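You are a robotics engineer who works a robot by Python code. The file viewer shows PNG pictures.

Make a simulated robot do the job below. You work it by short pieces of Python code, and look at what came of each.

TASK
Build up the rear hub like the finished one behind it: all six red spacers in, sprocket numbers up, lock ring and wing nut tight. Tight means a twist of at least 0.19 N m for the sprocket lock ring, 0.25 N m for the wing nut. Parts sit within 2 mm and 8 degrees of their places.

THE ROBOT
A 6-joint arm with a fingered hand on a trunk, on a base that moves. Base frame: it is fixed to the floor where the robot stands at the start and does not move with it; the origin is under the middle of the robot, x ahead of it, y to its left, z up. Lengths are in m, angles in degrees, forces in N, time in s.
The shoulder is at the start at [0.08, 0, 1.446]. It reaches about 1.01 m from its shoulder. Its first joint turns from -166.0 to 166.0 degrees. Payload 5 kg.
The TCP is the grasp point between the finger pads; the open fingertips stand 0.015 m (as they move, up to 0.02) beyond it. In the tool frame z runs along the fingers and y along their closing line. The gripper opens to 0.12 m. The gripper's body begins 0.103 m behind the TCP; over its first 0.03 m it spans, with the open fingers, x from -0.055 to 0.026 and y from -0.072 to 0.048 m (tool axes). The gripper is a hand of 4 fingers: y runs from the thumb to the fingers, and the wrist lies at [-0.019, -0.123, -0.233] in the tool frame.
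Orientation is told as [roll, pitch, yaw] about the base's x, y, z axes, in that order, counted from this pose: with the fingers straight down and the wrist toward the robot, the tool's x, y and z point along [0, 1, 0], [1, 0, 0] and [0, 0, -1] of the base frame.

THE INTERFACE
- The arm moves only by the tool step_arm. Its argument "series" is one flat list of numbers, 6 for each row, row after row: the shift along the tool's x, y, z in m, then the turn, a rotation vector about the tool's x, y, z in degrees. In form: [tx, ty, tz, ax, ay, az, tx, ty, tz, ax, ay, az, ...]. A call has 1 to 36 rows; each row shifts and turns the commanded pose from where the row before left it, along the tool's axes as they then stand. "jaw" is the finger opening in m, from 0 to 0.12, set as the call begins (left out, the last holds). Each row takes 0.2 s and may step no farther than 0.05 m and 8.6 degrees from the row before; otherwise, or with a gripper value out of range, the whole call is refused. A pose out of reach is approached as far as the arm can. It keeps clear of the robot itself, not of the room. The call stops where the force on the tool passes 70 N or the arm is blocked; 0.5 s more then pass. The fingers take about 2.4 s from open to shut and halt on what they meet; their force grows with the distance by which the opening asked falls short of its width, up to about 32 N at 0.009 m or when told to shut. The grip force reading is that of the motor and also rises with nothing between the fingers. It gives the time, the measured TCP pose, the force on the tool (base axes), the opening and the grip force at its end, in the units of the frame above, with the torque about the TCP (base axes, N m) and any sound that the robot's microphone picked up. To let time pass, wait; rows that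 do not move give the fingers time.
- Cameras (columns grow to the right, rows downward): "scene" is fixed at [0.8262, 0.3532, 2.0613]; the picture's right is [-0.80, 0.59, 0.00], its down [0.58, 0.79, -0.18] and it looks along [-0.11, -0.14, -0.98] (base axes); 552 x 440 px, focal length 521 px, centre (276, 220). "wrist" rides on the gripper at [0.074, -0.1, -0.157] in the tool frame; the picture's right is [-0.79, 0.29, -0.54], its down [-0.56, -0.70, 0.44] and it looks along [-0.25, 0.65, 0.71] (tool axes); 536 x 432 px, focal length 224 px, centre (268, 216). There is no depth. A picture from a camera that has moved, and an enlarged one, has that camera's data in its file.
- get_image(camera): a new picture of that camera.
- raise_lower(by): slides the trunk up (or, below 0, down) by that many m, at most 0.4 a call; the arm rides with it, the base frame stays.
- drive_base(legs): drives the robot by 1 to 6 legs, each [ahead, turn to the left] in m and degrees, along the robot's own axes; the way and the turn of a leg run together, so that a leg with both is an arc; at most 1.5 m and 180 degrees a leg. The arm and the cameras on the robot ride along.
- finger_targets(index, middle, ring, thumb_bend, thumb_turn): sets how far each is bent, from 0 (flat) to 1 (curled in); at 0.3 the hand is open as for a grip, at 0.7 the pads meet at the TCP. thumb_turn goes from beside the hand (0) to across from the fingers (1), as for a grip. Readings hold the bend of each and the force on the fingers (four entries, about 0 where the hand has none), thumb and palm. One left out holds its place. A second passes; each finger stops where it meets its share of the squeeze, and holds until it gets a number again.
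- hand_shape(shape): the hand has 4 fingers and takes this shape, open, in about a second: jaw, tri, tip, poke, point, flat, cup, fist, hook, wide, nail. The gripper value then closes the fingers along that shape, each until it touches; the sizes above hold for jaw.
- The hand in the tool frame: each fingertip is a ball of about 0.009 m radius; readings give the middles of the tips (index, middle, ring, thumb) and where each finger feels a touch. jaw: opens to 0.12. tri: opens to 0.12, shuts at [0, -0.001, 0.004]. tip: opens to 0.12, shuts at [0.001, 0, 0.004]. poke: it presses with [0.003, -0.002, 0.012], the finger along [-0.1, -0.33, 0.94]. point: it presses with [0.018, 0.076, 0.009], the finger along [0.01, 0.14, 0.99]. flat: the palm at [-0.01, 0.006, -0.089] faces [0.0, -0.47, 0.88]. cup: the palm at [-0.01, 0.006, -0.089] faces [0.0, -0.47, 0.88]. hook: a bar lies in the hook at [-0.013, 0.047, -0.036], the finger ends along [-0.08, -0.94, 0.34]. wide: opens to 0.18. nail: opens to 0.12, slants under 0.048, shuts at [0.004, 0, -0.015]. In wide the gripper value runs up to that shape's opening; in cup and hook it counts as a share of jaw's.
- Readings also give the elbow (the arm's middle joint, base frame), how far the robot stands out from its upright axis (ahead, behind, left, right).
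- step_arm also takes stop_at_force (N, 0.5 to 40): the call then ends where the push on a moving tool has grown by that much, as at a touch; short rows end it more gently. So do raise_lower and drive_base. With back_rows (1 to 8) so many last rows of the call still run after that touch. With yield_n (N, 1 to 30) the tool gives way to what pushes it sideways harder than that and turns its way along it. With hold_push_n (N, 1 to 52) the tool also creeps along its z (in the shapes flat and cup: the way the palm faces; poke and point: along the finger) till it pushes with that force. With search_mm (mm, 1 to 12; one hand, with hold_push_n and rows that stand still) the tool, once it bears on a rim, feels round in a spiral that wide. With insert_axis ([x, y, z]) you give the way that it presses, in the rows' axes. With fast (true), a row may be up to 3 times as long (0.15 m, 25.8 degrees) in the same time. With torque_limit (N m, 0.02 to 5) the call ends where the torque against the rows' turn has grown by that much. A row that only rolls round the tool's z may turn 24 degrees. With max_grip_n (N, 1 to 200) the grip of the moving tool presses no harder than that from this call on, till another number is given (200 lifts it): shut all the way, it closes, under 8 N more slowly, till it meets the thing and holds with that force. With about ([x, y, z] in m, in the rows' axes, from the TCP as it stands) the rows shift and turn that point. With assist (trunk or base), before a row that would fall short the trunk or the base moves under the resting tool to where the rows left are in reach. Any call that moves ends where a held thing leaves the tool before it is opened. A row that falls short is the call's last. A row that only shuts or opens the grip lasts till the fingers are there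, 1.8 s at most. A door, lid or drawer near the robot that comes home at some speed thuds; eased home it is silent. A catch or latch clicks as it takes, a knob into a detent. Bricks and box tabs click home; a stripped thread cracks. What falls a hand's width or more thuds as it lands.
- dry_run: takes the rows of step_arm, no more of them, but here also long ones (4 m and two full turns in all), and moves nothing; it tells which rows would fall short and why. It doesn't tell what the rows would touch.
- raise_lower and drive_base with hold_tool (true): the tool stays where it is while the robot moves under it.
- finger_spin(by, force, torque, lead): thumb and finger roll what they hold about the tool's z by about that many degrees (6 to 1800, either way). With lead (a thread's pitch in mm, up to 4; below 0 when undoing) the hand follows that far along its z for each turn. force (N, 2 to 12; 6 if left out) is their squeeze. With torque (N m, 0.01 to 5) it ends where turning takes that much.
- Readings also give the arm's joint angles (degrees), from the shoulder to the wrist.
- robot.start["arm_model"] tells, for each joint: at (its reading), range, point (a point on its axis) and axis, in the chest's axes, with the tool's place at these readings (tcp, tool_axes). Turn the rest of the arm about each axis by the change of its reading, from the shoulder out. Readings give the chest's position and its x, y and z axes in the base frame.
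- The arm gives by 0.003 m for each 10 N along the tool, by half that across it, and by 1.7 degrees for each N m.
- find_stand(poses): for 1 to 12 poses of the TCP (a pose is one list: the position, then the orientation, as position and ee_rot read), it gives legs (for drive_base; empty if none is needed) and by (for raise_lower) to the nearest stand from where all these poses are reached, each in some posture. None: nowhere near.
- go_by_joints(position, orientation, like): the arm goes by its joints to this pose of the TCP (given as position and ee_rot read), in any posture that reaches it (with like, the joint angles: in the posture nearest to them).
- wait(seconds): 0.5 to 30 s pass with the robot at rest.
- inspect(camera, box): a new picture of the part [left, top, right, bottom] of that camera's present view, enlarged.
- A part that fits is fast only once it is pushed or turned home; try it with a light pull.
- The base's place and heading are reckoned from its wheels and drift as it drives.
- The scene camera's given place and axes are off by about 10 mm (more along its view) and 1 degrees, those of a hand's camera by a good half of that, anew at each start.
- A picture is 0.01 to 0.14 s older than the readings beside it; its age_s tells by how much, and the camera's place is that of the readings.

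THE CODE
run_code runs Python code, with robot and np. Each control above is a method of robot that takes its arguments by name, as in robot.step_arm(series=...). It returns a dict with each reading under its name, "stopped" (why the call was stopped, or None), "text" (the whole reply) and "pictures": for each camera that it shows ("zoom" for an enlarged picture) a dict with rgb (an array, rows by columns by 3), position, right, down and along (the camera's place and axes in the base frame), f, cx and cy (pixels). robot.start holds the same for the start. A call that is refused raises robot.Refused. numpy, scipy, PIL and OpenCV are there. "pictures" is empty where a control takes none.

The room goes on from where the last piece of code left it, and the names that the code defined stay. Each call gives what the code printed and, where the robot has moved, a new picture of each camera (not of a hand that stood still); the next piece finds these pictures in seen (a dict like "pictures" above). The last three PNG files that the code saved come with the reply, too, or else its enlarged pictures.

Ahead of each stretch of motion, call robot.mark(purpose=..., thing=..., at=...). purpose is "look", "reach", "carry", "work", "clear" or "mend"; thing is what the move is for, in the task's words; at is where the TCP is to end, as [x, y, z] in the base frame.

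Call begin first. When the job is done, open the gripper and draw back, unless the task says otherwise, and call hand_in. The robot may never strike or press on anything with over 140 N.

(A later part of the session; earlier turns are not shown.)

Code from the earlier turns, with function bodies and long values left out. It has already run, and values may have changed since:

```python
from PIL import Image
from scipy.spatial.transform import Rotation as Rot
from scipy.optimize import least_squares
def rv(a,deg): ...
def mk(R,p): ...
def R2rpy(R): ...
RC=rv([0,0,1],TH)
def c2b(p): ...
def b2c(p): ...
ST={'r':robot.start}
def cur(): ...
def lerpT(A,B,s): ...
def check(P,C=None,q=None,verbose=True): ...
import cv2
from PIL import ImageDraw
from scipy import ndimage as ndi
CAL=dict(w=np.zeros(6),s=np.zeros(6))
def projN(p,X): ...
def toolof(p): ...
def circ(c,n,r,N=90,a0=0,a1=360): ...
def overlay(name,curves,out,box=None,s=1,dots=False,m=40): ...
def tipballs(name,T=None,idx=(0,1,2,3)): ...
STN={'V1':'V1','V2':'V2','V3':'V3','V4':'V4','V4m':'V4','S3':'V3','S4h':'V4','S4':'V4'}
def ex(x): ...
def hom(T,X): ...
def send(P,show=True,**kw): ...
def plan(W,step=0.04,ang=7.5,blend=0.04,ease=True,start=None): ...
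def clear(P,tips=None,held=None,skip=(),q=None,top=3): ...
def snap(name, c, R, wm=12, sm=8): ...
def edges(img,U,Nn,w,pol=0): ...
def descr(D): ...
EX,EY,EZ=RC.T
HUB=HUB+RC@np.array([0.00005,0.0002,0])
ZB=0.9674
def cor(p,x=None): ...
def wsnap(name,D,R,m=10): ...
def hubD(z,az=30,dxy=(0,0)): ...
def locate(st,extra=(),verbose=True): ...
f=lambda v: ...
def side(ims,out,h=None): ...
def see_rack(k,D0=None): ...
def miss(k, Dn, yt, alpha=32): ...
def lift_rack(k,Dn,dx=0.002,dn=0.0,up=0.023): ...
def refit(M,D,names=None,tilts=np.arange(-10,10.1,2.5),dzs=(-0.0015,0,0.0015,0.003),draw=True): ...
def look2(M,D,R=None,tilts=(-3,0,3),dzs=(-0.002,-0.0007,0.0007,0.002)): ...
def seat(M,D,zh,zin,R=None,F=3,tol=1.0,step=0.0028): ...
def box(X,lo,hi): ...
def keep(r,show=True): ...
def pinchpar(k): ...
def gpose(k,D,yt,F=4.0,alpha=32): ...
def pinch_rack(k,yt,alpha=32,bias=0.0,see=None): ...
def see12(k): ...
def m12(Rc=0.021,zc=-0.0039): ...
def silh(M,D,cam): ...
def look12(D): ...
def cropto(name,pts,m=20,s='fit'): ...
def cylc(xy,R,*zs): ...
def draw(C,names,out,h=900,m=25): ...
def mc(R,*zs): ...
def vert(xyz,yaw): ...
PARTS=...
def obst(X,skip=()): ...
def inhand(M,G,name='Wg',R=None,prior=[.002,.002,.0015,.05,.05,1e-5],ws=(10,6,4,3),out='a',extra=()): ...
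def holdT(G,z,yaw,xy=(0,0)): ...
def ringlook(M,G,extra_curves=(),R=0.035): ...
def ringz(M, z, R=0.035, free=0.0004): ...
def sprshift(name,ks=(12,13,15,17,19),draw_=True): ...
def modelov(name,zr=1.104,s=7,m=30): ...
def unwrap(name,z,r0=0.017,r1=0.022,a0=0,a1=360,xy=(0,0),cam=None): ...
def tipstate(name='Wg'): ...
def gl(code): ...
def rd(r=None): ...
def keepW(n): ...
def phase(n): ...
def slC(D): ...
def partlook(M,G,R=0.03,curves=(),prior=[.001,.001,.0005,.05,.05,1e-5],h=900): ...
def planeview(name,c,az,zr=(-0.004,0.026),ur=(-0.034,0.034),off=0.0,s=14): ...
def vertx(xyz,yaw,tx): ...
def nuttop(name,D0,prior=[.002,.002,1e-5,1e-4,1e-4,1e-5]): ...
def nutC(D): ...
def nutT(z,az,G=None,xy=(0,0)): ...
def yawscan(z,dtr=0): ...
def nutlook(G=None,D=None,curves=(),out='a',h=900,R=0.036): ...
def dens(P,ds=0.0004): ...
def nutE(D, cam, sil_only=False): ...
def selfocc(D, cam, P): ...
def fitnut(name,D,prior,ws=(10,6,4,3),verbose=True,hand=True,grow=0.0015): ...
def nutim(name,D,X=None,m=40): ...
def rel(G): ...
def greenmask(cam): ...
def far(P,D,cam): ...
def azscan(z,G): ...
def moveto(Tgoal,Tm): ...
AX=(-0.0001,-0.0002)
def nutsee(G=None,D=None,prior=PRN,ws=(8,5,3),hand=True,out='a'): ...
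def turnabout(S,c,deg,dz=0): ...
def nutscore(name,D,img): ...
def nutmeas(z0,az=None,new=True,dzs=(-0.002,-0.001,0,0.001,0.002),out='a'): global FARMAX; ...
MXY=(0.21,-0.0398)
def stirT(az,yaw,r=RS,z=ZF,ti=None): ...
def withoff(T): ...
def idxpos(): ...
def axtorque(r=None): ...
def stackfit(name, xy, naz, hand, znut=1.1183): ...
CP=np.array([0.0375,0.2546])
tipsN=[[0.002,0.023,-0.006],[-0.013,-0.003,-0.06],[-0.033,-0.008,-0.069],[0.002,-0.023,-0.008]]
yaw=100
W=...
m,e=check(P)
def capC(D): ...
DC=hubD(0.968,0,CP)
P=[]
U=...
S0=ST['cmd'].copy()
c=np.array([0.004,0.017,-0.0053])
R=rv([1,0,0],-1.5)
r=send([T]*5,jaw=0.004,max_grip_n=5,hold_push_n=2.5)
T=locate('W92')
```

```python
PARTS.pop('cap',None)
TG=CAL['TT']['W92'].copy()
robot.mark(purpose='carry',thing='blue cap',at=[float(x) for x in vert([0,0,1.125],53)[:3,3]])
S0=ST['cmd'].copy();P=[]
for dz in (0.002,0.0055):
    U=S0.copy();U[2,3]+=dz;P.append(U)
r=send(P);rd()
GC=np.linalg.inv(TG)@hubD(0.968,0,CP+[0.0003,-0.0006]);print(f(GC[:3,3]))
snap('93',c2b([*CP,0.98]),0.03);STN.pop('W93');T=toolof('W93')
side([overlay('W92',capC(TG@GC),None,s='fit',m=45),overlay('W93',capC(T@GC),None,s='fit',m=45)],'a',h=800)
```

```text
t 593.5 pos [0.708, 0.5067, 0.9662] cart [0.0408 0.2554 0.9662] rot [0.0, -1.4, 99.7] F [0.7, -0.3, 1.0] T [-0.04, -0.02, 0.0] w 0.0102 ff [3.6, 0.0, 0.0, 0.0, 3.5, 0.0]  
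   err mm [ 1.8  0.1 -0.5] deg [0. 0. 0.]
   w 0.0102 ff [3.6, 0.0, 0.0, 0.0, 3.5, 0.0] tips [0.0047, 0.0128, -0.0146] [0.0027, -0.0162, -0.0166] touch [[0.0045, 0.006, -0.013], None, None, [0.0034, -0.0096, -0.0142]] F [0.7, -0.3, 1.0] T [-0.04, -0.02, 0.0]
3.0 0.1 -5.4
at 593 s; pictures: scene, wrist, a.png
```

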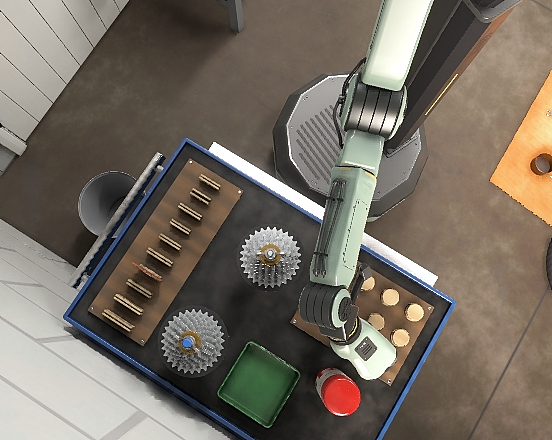

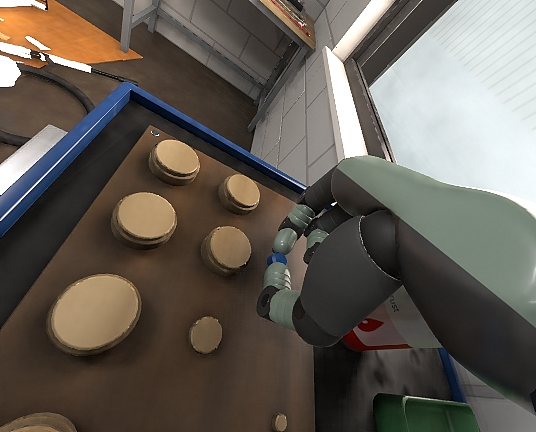

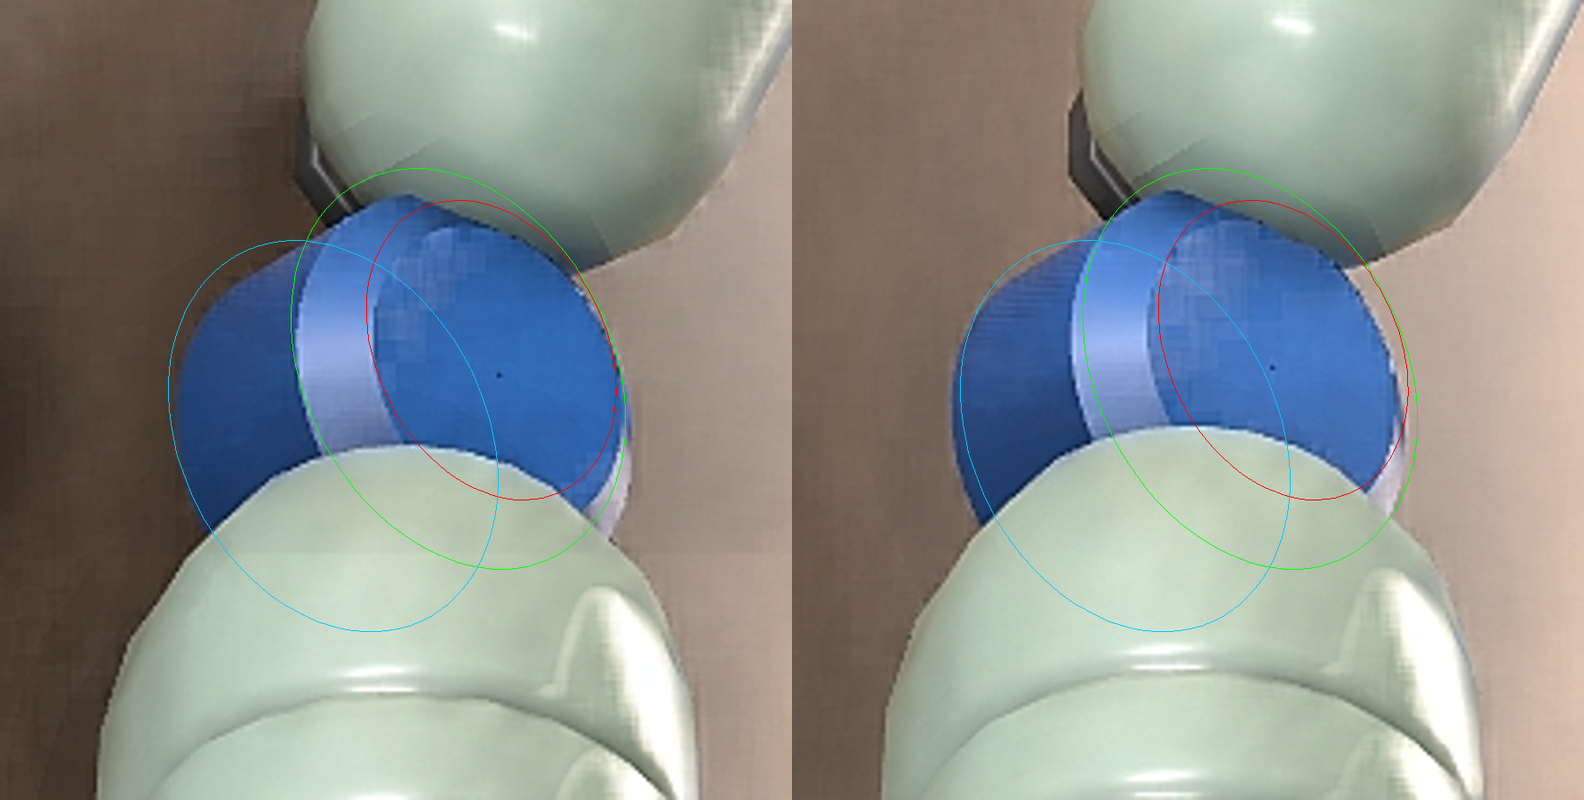

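```python
r=keep(robot.wait(seconds=2));rd()
snap('94',c2b([*CP,0.98]),0.03);STN.pop('W94');T=toolof('W94')
side([overlay('W93',capC(toolof('W93')@GC),None,s='fit',m=45),overlay('W94',capC(T@GC),None,s='fit',m=45)],'a',h=800)
```

```text
t 595.5 pos [0.7081, 0.5068, 0.9661] cart [0.041  0.2554 0.9661] rot [0.0, -1.4, 99.7] F [0.5, 0.0, 0.5] T [-0.01, 0.02, 0.02] w 0.0102 ff [3.6, 0.1, 0.1, 0.0, 3.5, 0.0]  
   w 0.0102 ff [3.6, 0.1, 0.1, 0.0, 3.5, 0.0] tips [0.0047, 0.0128, -0.0146] [0.0027, -0.0162, -0.0166] touch [[0.0053, 0.0058, -0.0132], None, None, [0.0036, -0.0087, -0.0142]] F [-0.08, 0.05, 0.18] T [-0.01, 0.02, 0.02]
at 595 s; pictures: scene, wrist, a.png
```

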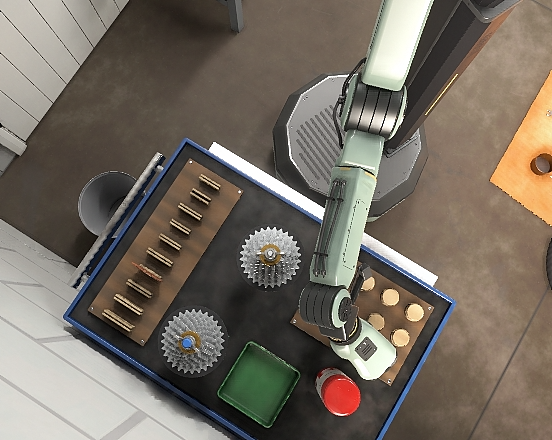

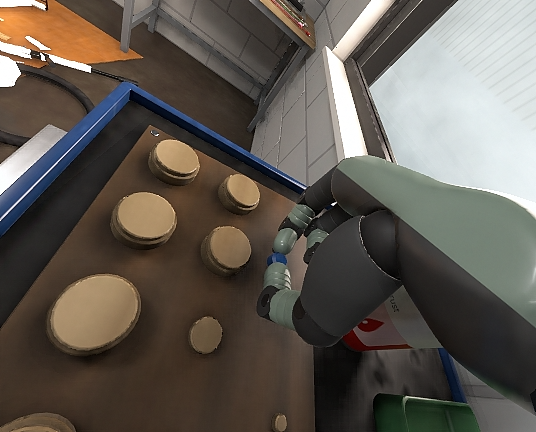

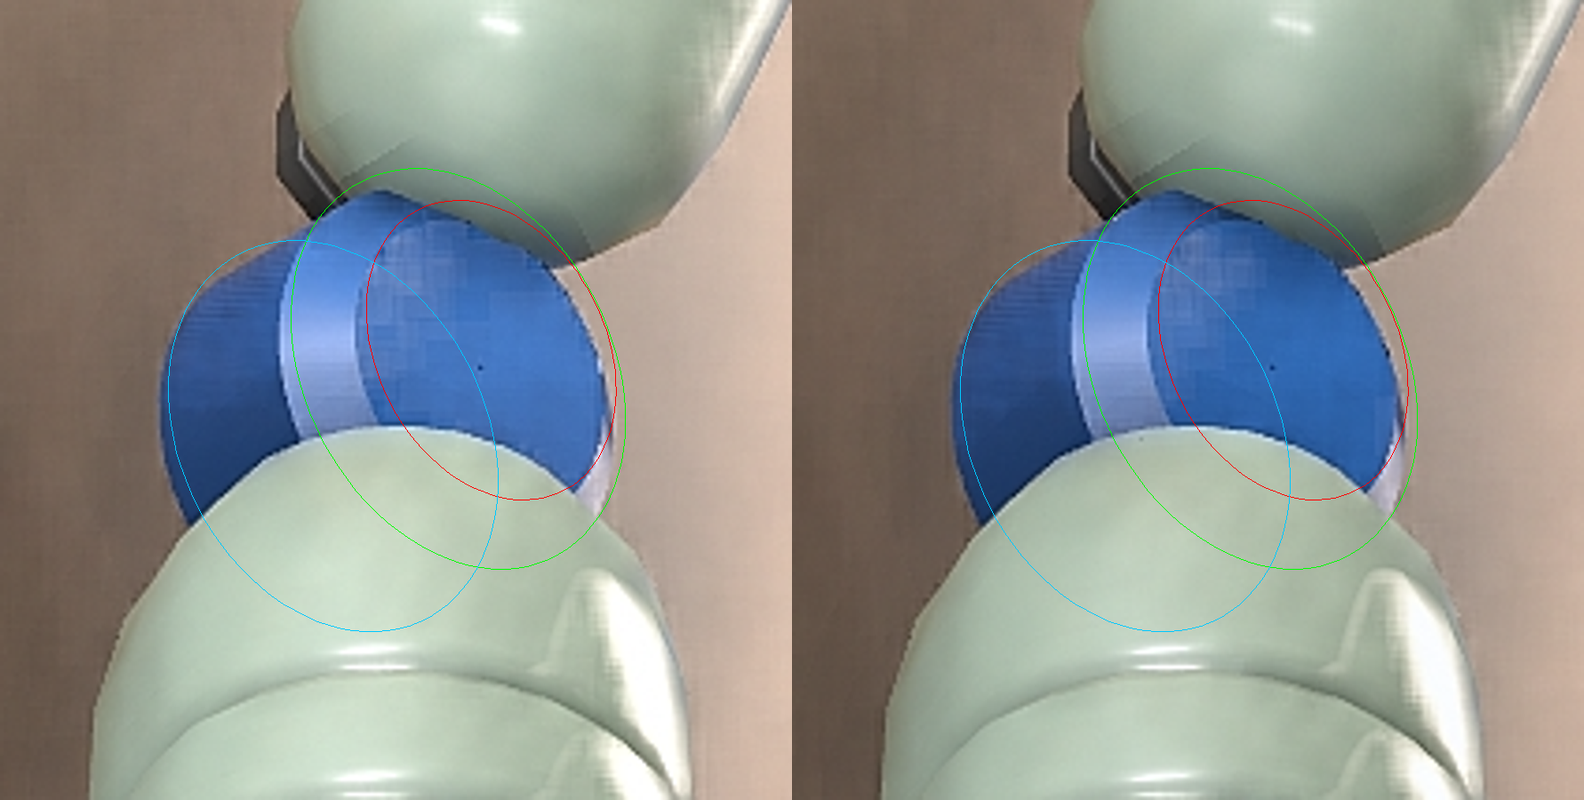

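```python
def fitcap(name,D,prior,ws=(8,5,3),hand=True,grow=-0.001,verbose=True):
    cam=cor(name);img=cv2.GaussianBlur(cam['rgb'].astype(np.float32),(0,0),0.9);D0=D.copy();pr=np.array(prior)
    I=cv2.GaussianBlur(cam['rgb'],(0,0),1).astype(int);grn=ndi.binary_dilation((I[...,1]>I[...,2]+2)&(I[...,1]>I[...,0]+5),iterations=4)
    for w in ws:
        c=hom(np.linalg.inv(D),cam['position']);a=np.radians(np.arange(0,360,3.));u=np.c_[np.cos(a),np.sin(a),0*a];fa=u@(np.r_[c[:2],0]/np.linalg.norm(c[:2]));t=np.c_[-u[:,1],u[:,0],0*a]
        Ps=[];Ts=[]
        for R,z,k in((0.0057,0.0102,(fa>0.0)|(fa<-0.8)),(0.0077,0.0082,(fa>0.1)|((fa<0)&(fa>-0.65))),(0.0076,0.0002,fa>0.05)): Ps.append(u[k]*R+[0,0,z]);Ts.append(t[k])
        for s in np.nonzero(np.abs(fa)<0.027)[0]: Ps.append(u[s]*0.0077+np.outer(np.arange(0.001,0.008,0.0005),[0,0,1]));Ts.append(np.tile([0,0,1.],(len(Ps[-1]),1)))
        P=np.vstack(Ps);U=projN(cam,hom(D,P));tg=projN(cam,hom(D,P+np.vstack(Ts)*1e-4))-U;N=np.c_[tg[:,1],-tg[:,0]];N/=np.linalg.norm(N,axis=1)[:,None]
        ok=~grn[np.clip(U[:,1].astype(int),0,grn.shape[0]-1),np.clip(U[:,0].astype(int),0,grn.shape[1]-1)] if hand else np.ones(len(P),bool)
        P,U,N=P[ok],U[ok],N[ok];o_,g=edges(img,U,N,w);k=g>3;P,U,N,wt=P[k],(U+N*o_[:,None])[k],N[k],np.minimum(1,g[k]/12)
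        def fr(x,det=False):
            F=D@ex(x);r=((projN(cam,hom(F,P))-U)*N).sum(1)*wt
            if det: return r
            s=max(0.8,w/5);r=np.sign(r)*s*np.sqrt(np.log1p((r/s)**2));d=np.linalg.inv(D0)@F
            return np.r_[r*0.5,np.r_[d[:3,3]+(d[:3,:3]-np.eye(3))@[0,0,0.008],Rot.from_matrix(d[:3,:3]).as_rotvec()]/pr]
        o=least_squares(fr,np.zeros(6),x_scale=1e-3,max_nfev=40);rr=fr(o.x,True);D=D@ex(o.x)
    if verbose: print(name,descr(D),'n',len(rr),'inl',round(float((np.abs(rr)<1.2).mean()),2))
    return D,hom(D,P)
PRC=[.0007,.0007,.0004,.06,.06,1e-5]
for n in('W90','W91','W92'): fitcap(n,DC,[.001,.001,1e-5,.06,.06,1e-5])
T=toolof('W94');D,X=fitcap('W94',T@GC,PRC);GC1=np.linalg.inv(T)@D;print(f(GC1[:3,3]),GC1[:3,2].round(3),GC[:3,2].round(3))
side([overlay('W94',[X],None,s='fit',m=45,dots=True)],'b',h=500)
def capT(z,az,G,xy=AX): return hubD(z,az,xy)@np.linalg.inv(G)
GCU=GC.copy();GCU[:3,3]=GC1[:3,3]
S0=ST['cmd'].copy();U=S0.copy();U[2,3]+=0.03
W=[U,capT(1.085,-12,GCU,(0.015,0.215)),capT(1.158,-33,GCU,(0.002,0.09)),capT(1.158,-45,GCU,(0,0.012)),capT(1.146,-46.5,GCU)]
P=plan(W,step=0.035,blend=0.025)
m,e=check(P);assert m>1 and e<1e-3
clear(P,held=np.vstack(capC(GCU)),top=6);print(R2rpy(P[-1][:3,:3]))
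```

```text
W90 at [ 37.31 254.7  968.  ] tilt [ 0.57 -0.12] az 0.00 n 222 inl 0.91
W91 at [ 37.83 254.55 968.  ] tilt [ 0.57 -0.54] az 0.00 n 231 inl 0.81
W92 at [ 38.03 253.22 968.  ] tilt [ 0.03 -0.65] az 0.00 n 132 inl 0.83
W94 at [ 37.03 253.03 973.32] tilt [ 0.04 -0.15] az 0.05 n 125 inl 0.97
3.3 -0.8 -5.3 [-0.003  0.022 -1.   ] [-0.002  0.022 -1.   ]
rows 13 margin 16 err 0.0 maxdq 9.1 end q [-19.  16. 115.  20. -97. -25.]
clear: [(('held', 'axle'), 6.4, 12), (('hand', 'axle'), 9.4, 12), (('hand', 'can'), 10.1, 0), (('held', 'table'), 16.4, 0), (('held', 'pegs'), 16.5, 0), (('hand', 'pegs'), 17.5, 0)]
[-0.0997 -1.2889 53.2251]
at 595 s; pictures: b.png
```

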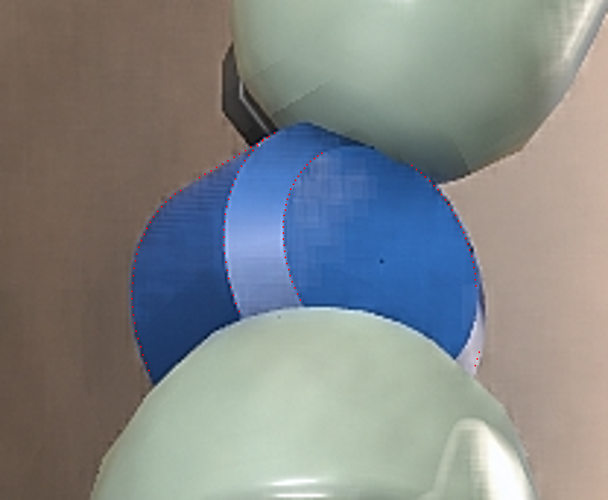

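```python
r=send(P);rd()
def capsee(G,prior=PRC,out='a'):
    p=dict(robot.get_image(camera='wrist')['pictures']['wrist']);T=toolof(p)
    wsnap('Wg',hubD(1.13,0,AX),0.036,20);CAL['TT'].pop('Wg',None);STN.pop('Wg',None);T=locate('Wg');STN['Wg']='Wg'
    D,X=fitcap('Wg',T@G,prior);G=np.linalg.inv(T)@D;print('in tool',f(G[:3,3]),'tool',f(b2c(T[:3,3])))
    Dn,Xn=fitnut('Wg',hubD(1.1181,121.5,AX),[.002,.002,1e-5,.002,.002,.01],grow=0.0,ws=(7,4,3),verbose=False);print('nut seen at',f(b2c(Dn[:3,3])),' cap - nut',f(b2c(D[:3,3])-b2c(Dn[:3,3])))
    if out: side([overlay('Wg',[X,Xn,hom(Dn,circ(np.array([0,0,0.021]),EZ,0.004)),hom(D,circ(np.zeros(3),EZ,0.005))],None,s='fit',m=30,dots=True)],out,h=900)
    return D,G,T,Dn
D,GC2,T,Dn=capsee(GC1)
```

```text
t 598.4 pos [0.7745, 0.2539, 1.1406] cart [ 0.0038 -0.0034  1.1406] rot [0.2, -1.6, 53.3] F [-0.4, 0.2, -0.8] T [0.02, 0.0, 0.01] w 0.01 ff [4.0, 0.0, 0.1, 0.0, 3.9, 0.0]  
   err mm [ 1.4 -0.8 -0.1] deg [ 0.42 -0.12  0.08]
   w 0.01 ff [4.0, 0.0, 0.1, 0.0, 3.9, 0.0] tips [0.0052, 0.0117, -0.0151] [0.0027, -0.0162, -0.0166] touch [[0.0033, 0.0063, -0.0116], None, None, [0.0039, -0.0103, -0.013]] F [-0.4, 0.2, -0.8] T [0.02, 0.0, 0.01]
locate ['b1', 'b2', 'b4'] res 0.5 d mm [ 0.91  0.21 -0.23]
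Wg at [  -0.58   -2.6  1146.2 ] tilt [-0.57  0.14] az 313.42 n 107 inl 0.93
in tool 3.3 -1.2 -5.3 tool 2.2 -4.7 1140.9
nut seen at -0.2 0.2 1118.1  cap - nut -0.4 -2.8 28.1
at 598 s; pictures: scene, wrist, a.png
```

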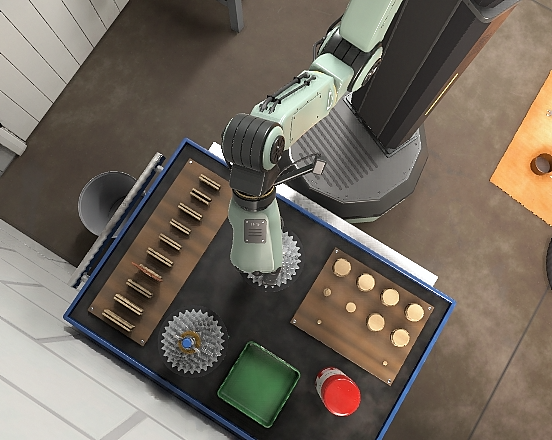

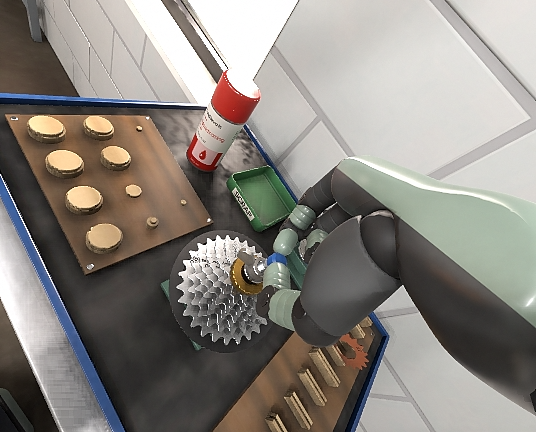

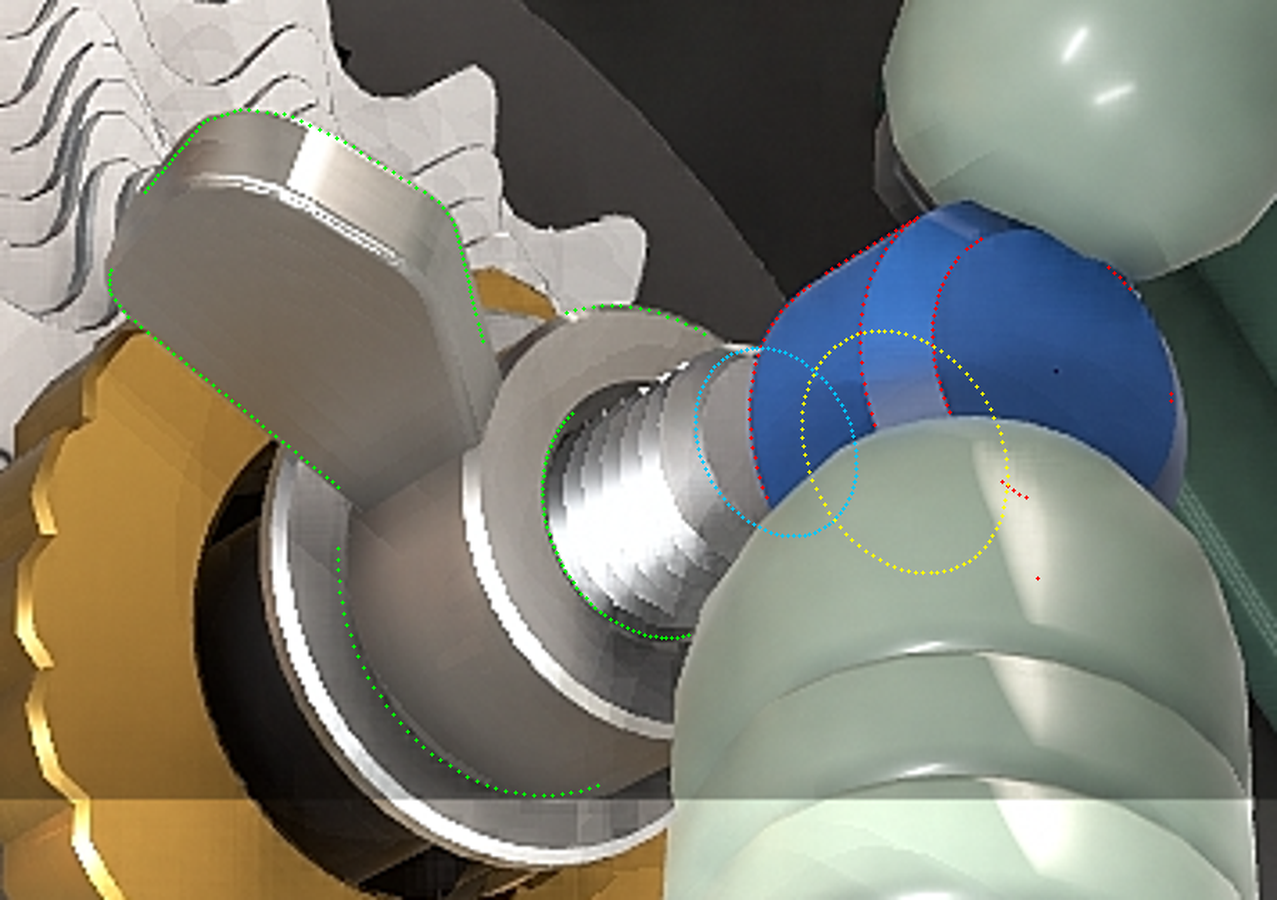

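```python
T=ST['cmd'].copy();T[:3,3]+=RC@np.array([0.0003,0.0025,-0.0045])
r=send([lerpT(ST['cmd'],T,0.6),T]);rd()
D,GC2,T,Dn=capsee(GC1)
```

```text
t 599.1 pos [0.7745, 0.2577, 1.1358] cart [0.0053 0.0001 1.1358] rot [0.1, -1.5, 53.2] F [0.0, -0.4, 0.8] T [0.0, -0.01, -0.02] w 0.01 ff [4.1, 0.0, 0.0, 0.0, 4.0, 0.0]  
   err mm [ 2.6  0.2 -0.4] deg [ 0.28 -0.08 -0.02]
   w 0.01 ff [4.1, 0.0, 0.0, 0.0, 4.0, 0.0] tips [0.0052, 0.0117, -0.0151] [0.0027, -0.0162, -0.0166] touch [[0.0043, 0.007, -0.0115], None, None, [0.0042, -0.0101, -0.0138]] F [0.0, -0.4, 0.8] T [0.0, -0.01, -0.02]
locate ['b1', 'b2', 'b3', 'b4'] res 0.7 d mm [-0.51  0.99  0.17]
Wg at [   1.03    0.23 1140.7 ] tilt [-0.39  0.18] az 313.47 n 106 inl 0.9
in tool 3.2 -1.2 -5.3 tool 3.8 -1.9 1135.5
nut seen at -0.4 0.1 1118.1  cap - nut 1.4 0.1 22.6
at 599 s; pictures: scene, wrist, a.png
```

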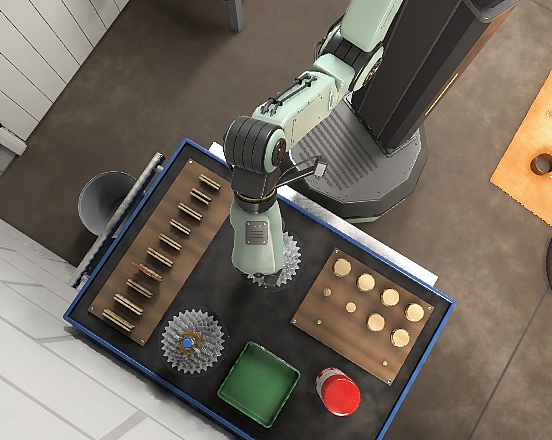

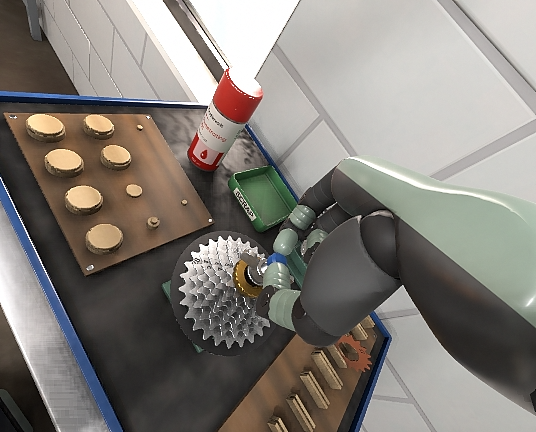

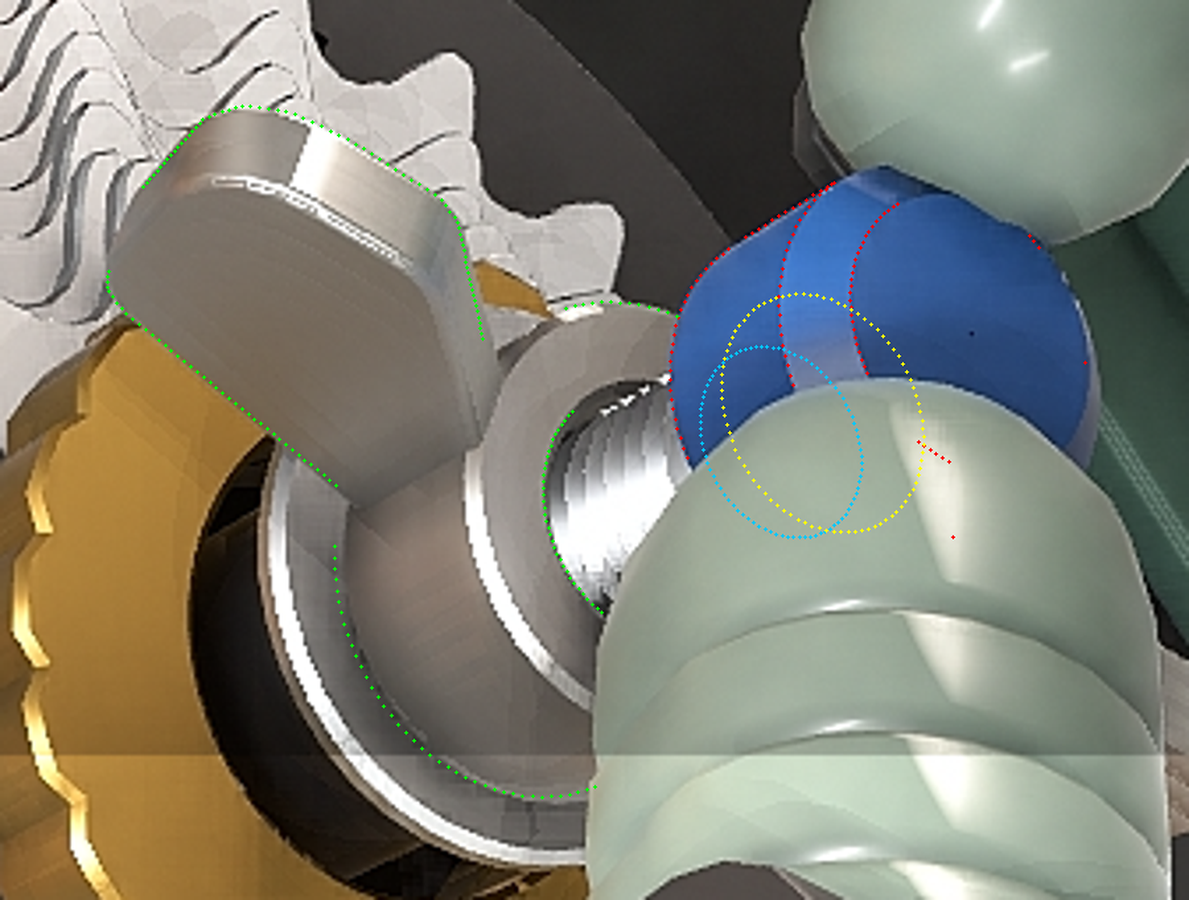

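```python
T=ST['cmd'].copy();P=[]
for dz,dx,dy in [(0.0004,-0.0012,-0.0001),(0.001,0,0)]+[(0.0015,0,0)]*7:
    T=T.copy();T[:3,3]+=RC@np.array([dx,dy,-dz]);P.append(T)
r=send(P,stop_at_force=3);rd()
D,GC2,T,Dn=capsee(GC2)
```

```text
t 601.7 pos [0.7739, 0.2572, 1.1249] cart [ 0.0045 -0.0001  1.1249] rot [0.2, -1.5, 53.2] F [0.6, -1.3, 1.0] T [0.02, 0.0, -0.03] w 0.0102 ff [4.3, 0.0, 0.0, 0.0, 4.7, 0.1] STOP stopped in row 9: the force on the tool changed by as much as was asked; the commanded pose now lies on the row's line, as far along as the tool got
   w 0.0102 ff [4.3, 0.0, 0.0, 0.0, 4.7, 0.1] tips [0.0052, 0.0117, -0.0151] [0.0028, -0.0184, -0.0167] touch [[0.004, 0.0051, -0.0116], None, None, [0.0041, -0.0095, -0.0132]] F [0.6, -1.3, 1.0] T [0.02, 0.0, -0.03]
locate ['b1', 'b2', 'b3', 'b4'] res 0.5 d mm [0.03 0.43 0.31]
Wg at [  -0.2     0.26 1130.91] tilt [ 0.32 -0.09] az 313.47 n 110 inl 0.85
in tool 3.2 -1.7 -5.3 tool 3.0 -1.6 1125.7
nut seen at -0.7 0.2 1118.1  cap - nut 0.5 0.1 12.8
at 602 s; pictures: scene, wrist, a.png
```

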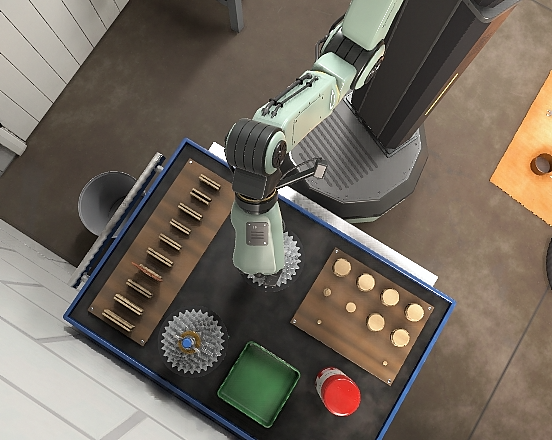

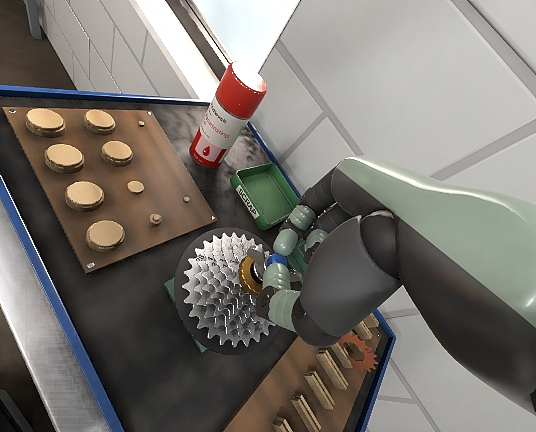

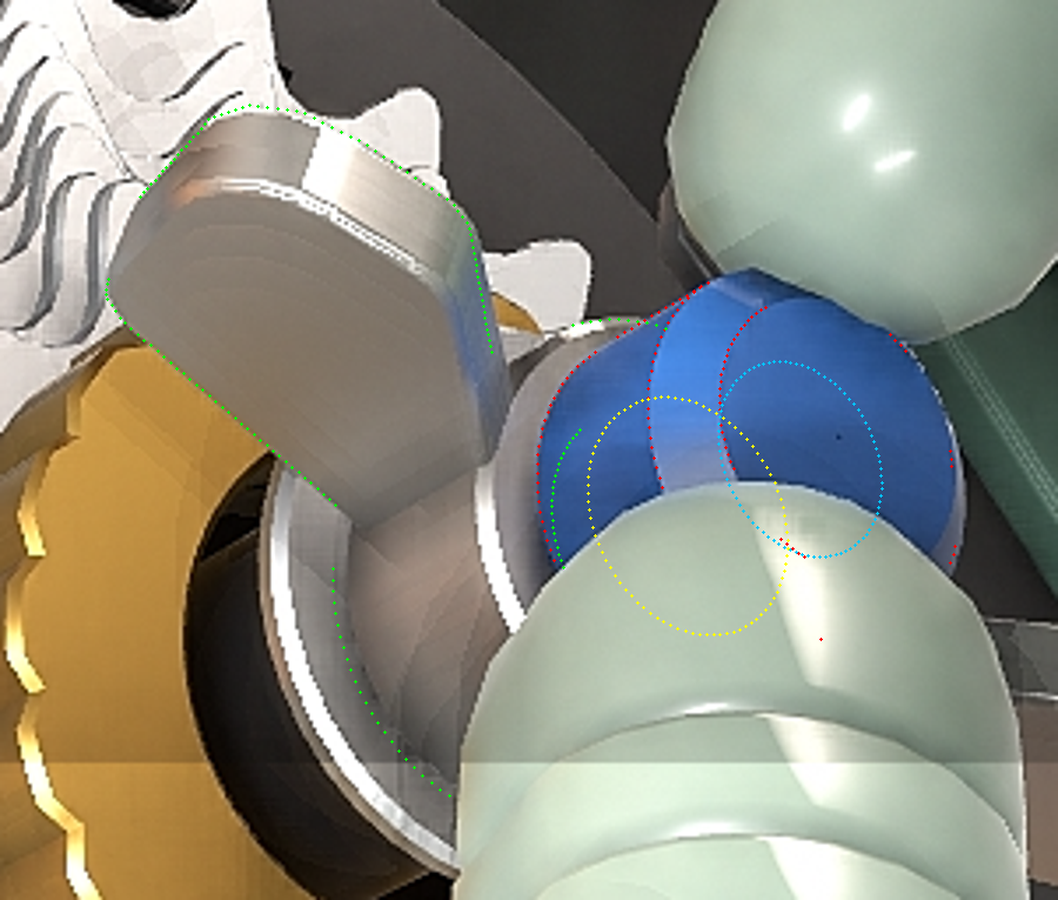

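```python
robot.mark(purpose='work',thing='blue cap',at=[float(x) for x in cur()[:3,3]])
T=ST['cmd'].copy();P=[]
for dz in (0.001,0.0008,0.0006):
    T=T.copy();T[2,3]-=dz;P.append(T)
r=send(P,stop_at_force=6);rd();print([l for l in r['text'].split('\n') if 'sound' in l.lower()])
D,GC3,T,Dn=capsee(GC2)
STN['M3']='N3'
Dm,X=fitnut('M3',hubD(1.1183,88,MXY),[.002,.002,1e-5,.002,.002,.1],grow=-0.002,ws=(6,4,3,2),hand=False)
Dc,X=fitcap('M3',hubD(1.131,0,b2c(Dm[:3,3])[:2]),[.0001,.0001,.002,.005,.005,1e-5],hand=False,ws=(5,3,2));print('model cap - nut',f(b2c(Dc[:3,3])-b2c(Dm[:3,3])))
```

```text
t 602.5 pos [0.7736, 0.2576, 1.125] cart [0.0044 0.0004 1.125 ] rot [0.1, -1.5, 53.2] F [0.3, 0.0, 3.8] T [0.04, 0.0, 0.03] w 0.0103 ff [5.2, 0.0, 0.0, 0.1, 6.0, 0.1]  
   err mm [-0.1  0.5  2.5] deg [-0.09 -0.05 -0.  ]
   w 0.0103 ff [5.2, 0.0, 0.0, 0.1, 6.0, 0.1] tips [0.0052, 0.0117, -0.0151] [0.0028, -0.0184, -0.0167] touch [[0.0039, 0.0048, -0.0118], None, None, [0.0033, -0.0097, -0.0149]] F [0.3, 0.0, 3.8] T [0.04, 0.0, 0.03]
[]
locate ['b1', 'b2', 'b3', 'b4'] res 0.4 d mm [ 0.08  0.01 -0.48]
Wg at [   0.      0.48 1131.39] tilt [ 0.27 -0.21] az 313.45 n 112 inl 0.85
in tool 3.1 -1.5 -5.5 tool 3.0 -1.4 1125.9
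nut seen at -0.3 0.4 1118.1  cap - nut 0.3 0.0 13.3
M3 at [ 210.65  -40.89 1118.3 ] tilt [0.01 0.08] az 88.96 n 332 inl 0.82
M3 at [ 210.57  -40.98 1130.92] tilt [-0.06  0.06] az 0.00 n 253 inl 0.97
model cap - nut -0.1 -0.1 12.6
at 603 s; pictures: scene, wrist, a.png
```

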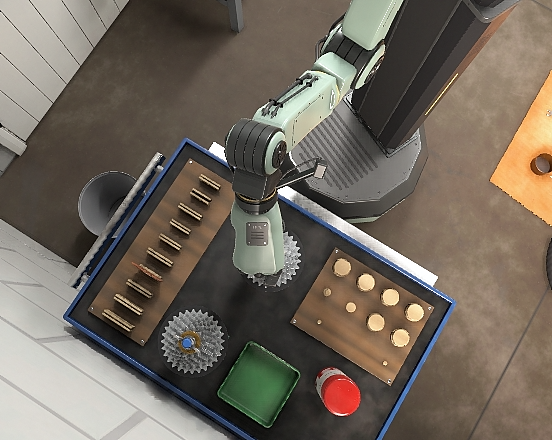

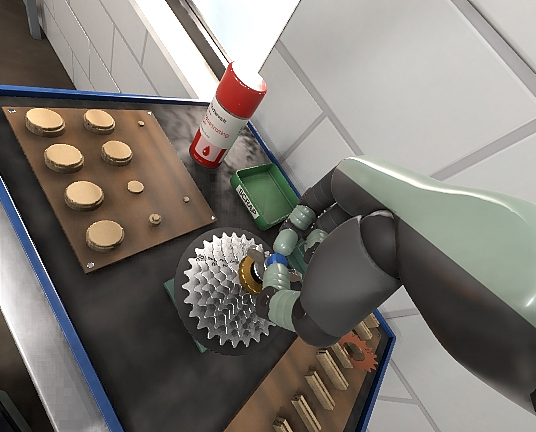

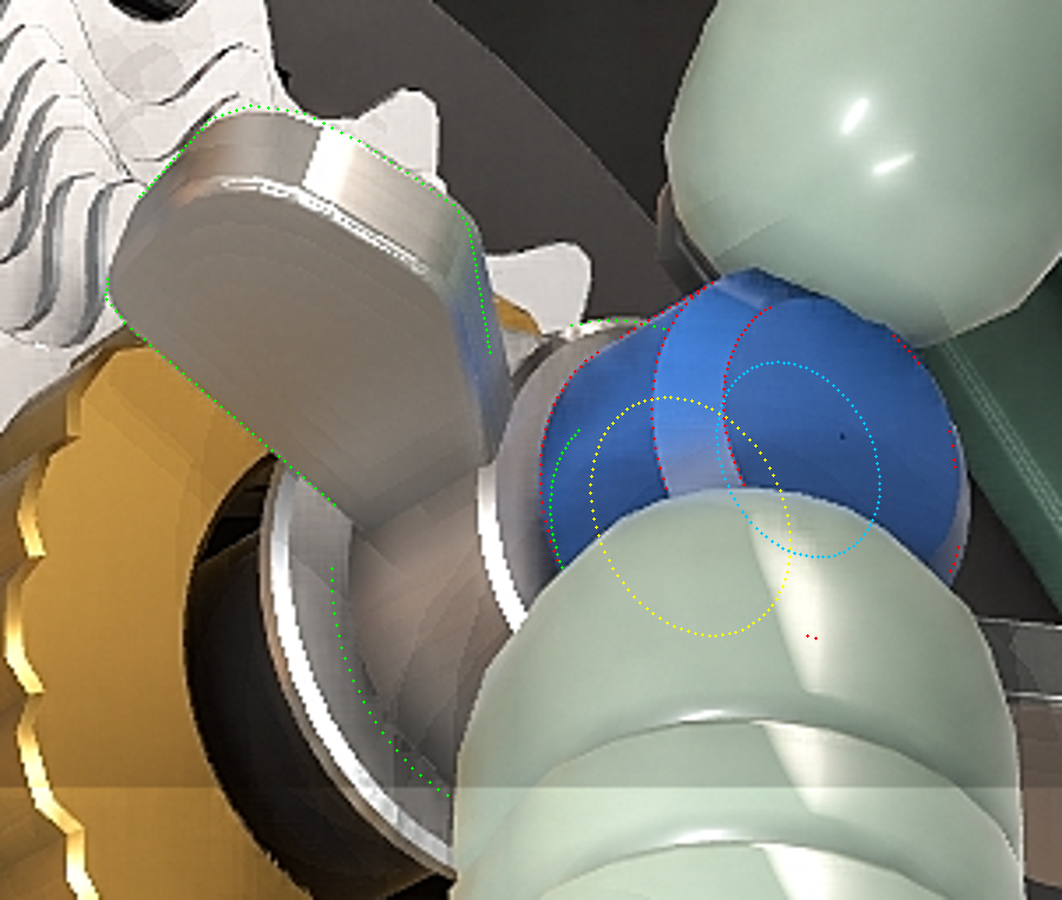

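```python
keepW('C1')
def rimfit(name,xy,z=1.1292,R=0.0091):
    # the bright chamfer of the nut's top rim, near side
    cam=cor(name);g=cam['rgb'].astype(np.float32).mean(axis=2);rid=cv2.GaussianBlur(g,(0,0),0.9)-cv2.GaussianBlur(g,(0,0),3)
    c=b2c(cam['position'])[:2]-xy;a0=np.arctan2(c[1],c[0]);return rid,a0
def gapview(name,xy,s=30):
    # cut through the axis, square to the camera's bearing: the near-side edges appear at known radii
    cam=cor(name);c=b2c(cam['position']);a0=np.arctan2(c[1]-xy[1],c[0]-xy[0]);a=a0+np.radians(np.arange(-80,80,0.3));z=np.arange(1.143,1.124,-0.001/s);ims=[]
    for R in(0.0078,0.0094):
        X=np.stack([xy[0]+R*np.cos(a)[None]+0*z[:,None],xy[1]+R*np.sin(a)[None]+0*z[:,None],z[:,None]+0*a[None]],-1).reshape(-1,3)
        U=projN(cam,X@RC.T+HUB).reshape(len(z),len(a),2).astype(np.float32)-.5;I=Image.fromarray(cv2.remap(cam['rgb'],U[...,0],U[...,1],cv2.INTER_CUBIC));d=ImageDraw.Draw(I)
        for zz in range(1125,1143): y=(1143-zz)*s;d.line([(0,y),(12,y)],fill=(255,0,0));d.line([(255,y),(280,y)],fill=(255,0,0));d.text((14,y-5),str(zz),fill=(255,0,0))
        ims.append(np.array(I))
    return np.hstack(ims)
Image.fromarray(np.vstack([gapview('C1',b2c(Dn[:3,3])[:2]),gapview('M3',b2c(Dm[:3,3])[:2])])).save('a.png')
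```

```text
at 603 s; pictures: a.png
```

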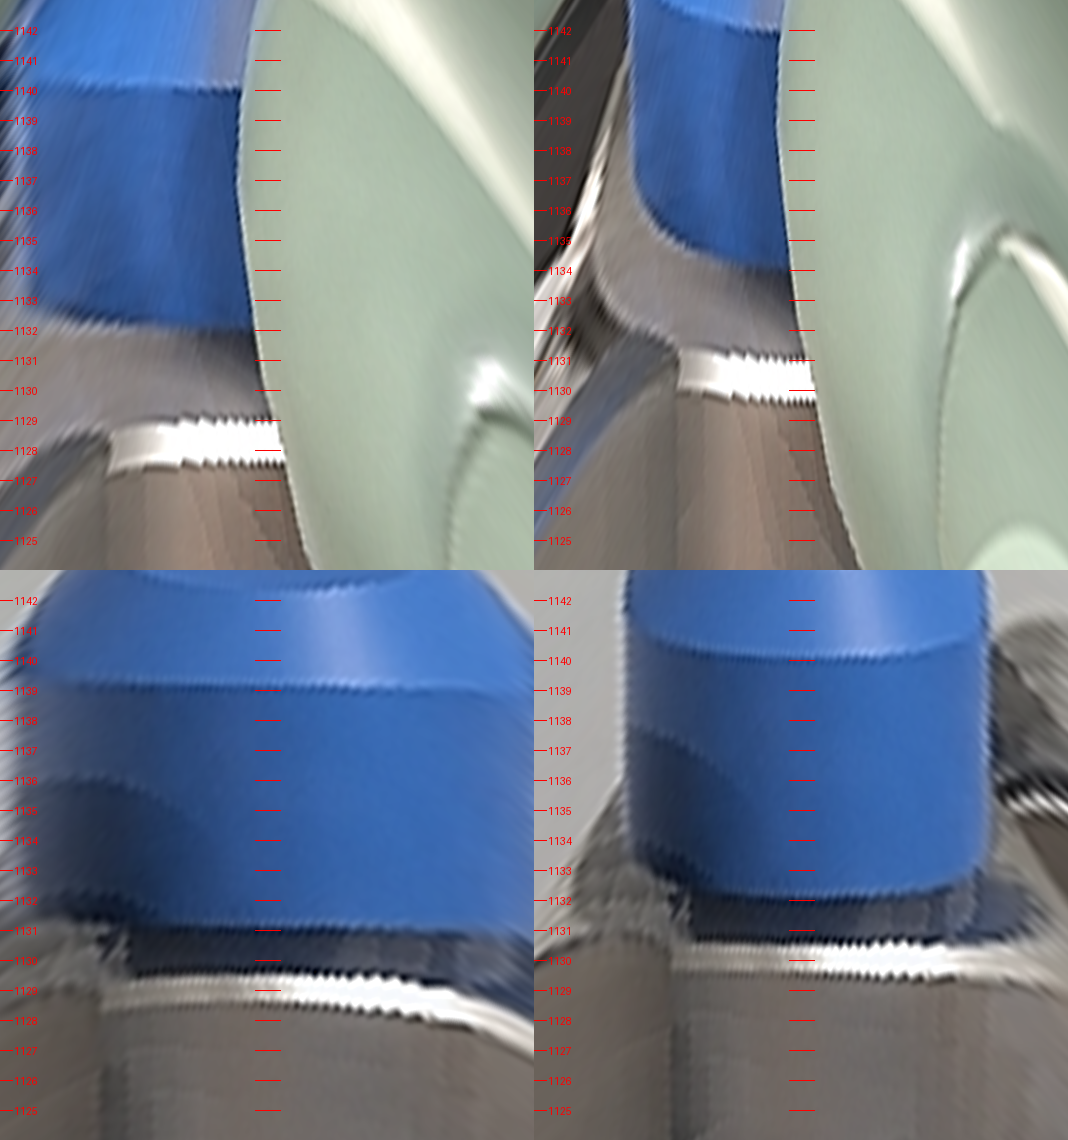

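```python
A0=ST['cmd'].copy();A0[2,3]+=0.002
A1=A0.copy();A1[2,3]+=0.034
robot.mark(purpose='clear',thing='blue cap',at=[float(x) for x in A1[:3,3]])
r=send([A0,A0,A0]+plan(A1,step=0.015,start=A0),jaw=0.028,max_grip_n=200);rd()
def topcheck(name):
    wsnap('Wg',hubD(1.125,0,AX),0.04,20);CAL['TT'].pop('Wg',None);STN.pop('Wg',None);T=locate('Wg');STN['Wg']='Wg';keepW(name)
    Dn,Xn=fitnut(name,hubD(1.1181,121.5,AX),[.002,.002,1e-5,.002,.002,.05],grow=0.0,ws=(7,4,3,2))
    Dc,X=fitcap(name,hubD(1.131,0,b2c(Dn[:3,3])[:2]),[.0001,.0001,.002,.03,.03,1e-5],ws=(6,4,2));print('cap - nut',f(b2c(Dc[:3,3])-b2c(Dn[:3,3])))
    side([overlay(name,[X,Xn],None,s='fit',m=60,dots=True)],'a',h=900);return Dn,Dc
Dn,Dc=topcheck('C2')
Image.fromarray(np.vstack([gapview('C2',b2c(Dn[:3,3])[:2]),gapview('M3',b2c(Dm[:3,3])[:2])])).save('b.png')
```

```text
t 604.4 pos [0.7736, 0.2591, 1.1602] cart [0.005  0.0017 1.1602] rot [0.1, -1.5, 53.2] F [-0.2, 0.0, -0.1] T [0.0, -0.01, -0.01] w 0.0283 ff [0.0, 0.0, 0.0, 0.0, 0.1, 0.0]  
   > heard: snap
   err mm [0.5 1.9 1.7] deg [-0.09 -0.05 -0.  ]
   w 0.0283 ff [0.0, 0.0, 0.0, 0.0, 0.1, 0.0] tips [0.0047, 0.0226, -0.0155] [0.0029, -0.024, -0.0172] touch [None, None, None, None] F [-0.2, 0.0, -0.1] T [0.0, -0.01, -0.01]
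locate ['b1', 'b2', 'b4'] res 0.5 d mm [-0.17  1.08  0.32]
C2 at [  -0.75   -0.03 1118.1 ] tilt [ 0.01 -0.01] az 121.41 n 228 inl 0.66
C2 at [  -0.83   -0.15 1131.89] tilt [ 0.27 -0.01] az 0.00 n 230 inl 0.93
cap - nut -0.1 -0.1 13.8
at 604 s; pictures: scene, wrist, a.png, b.png
```

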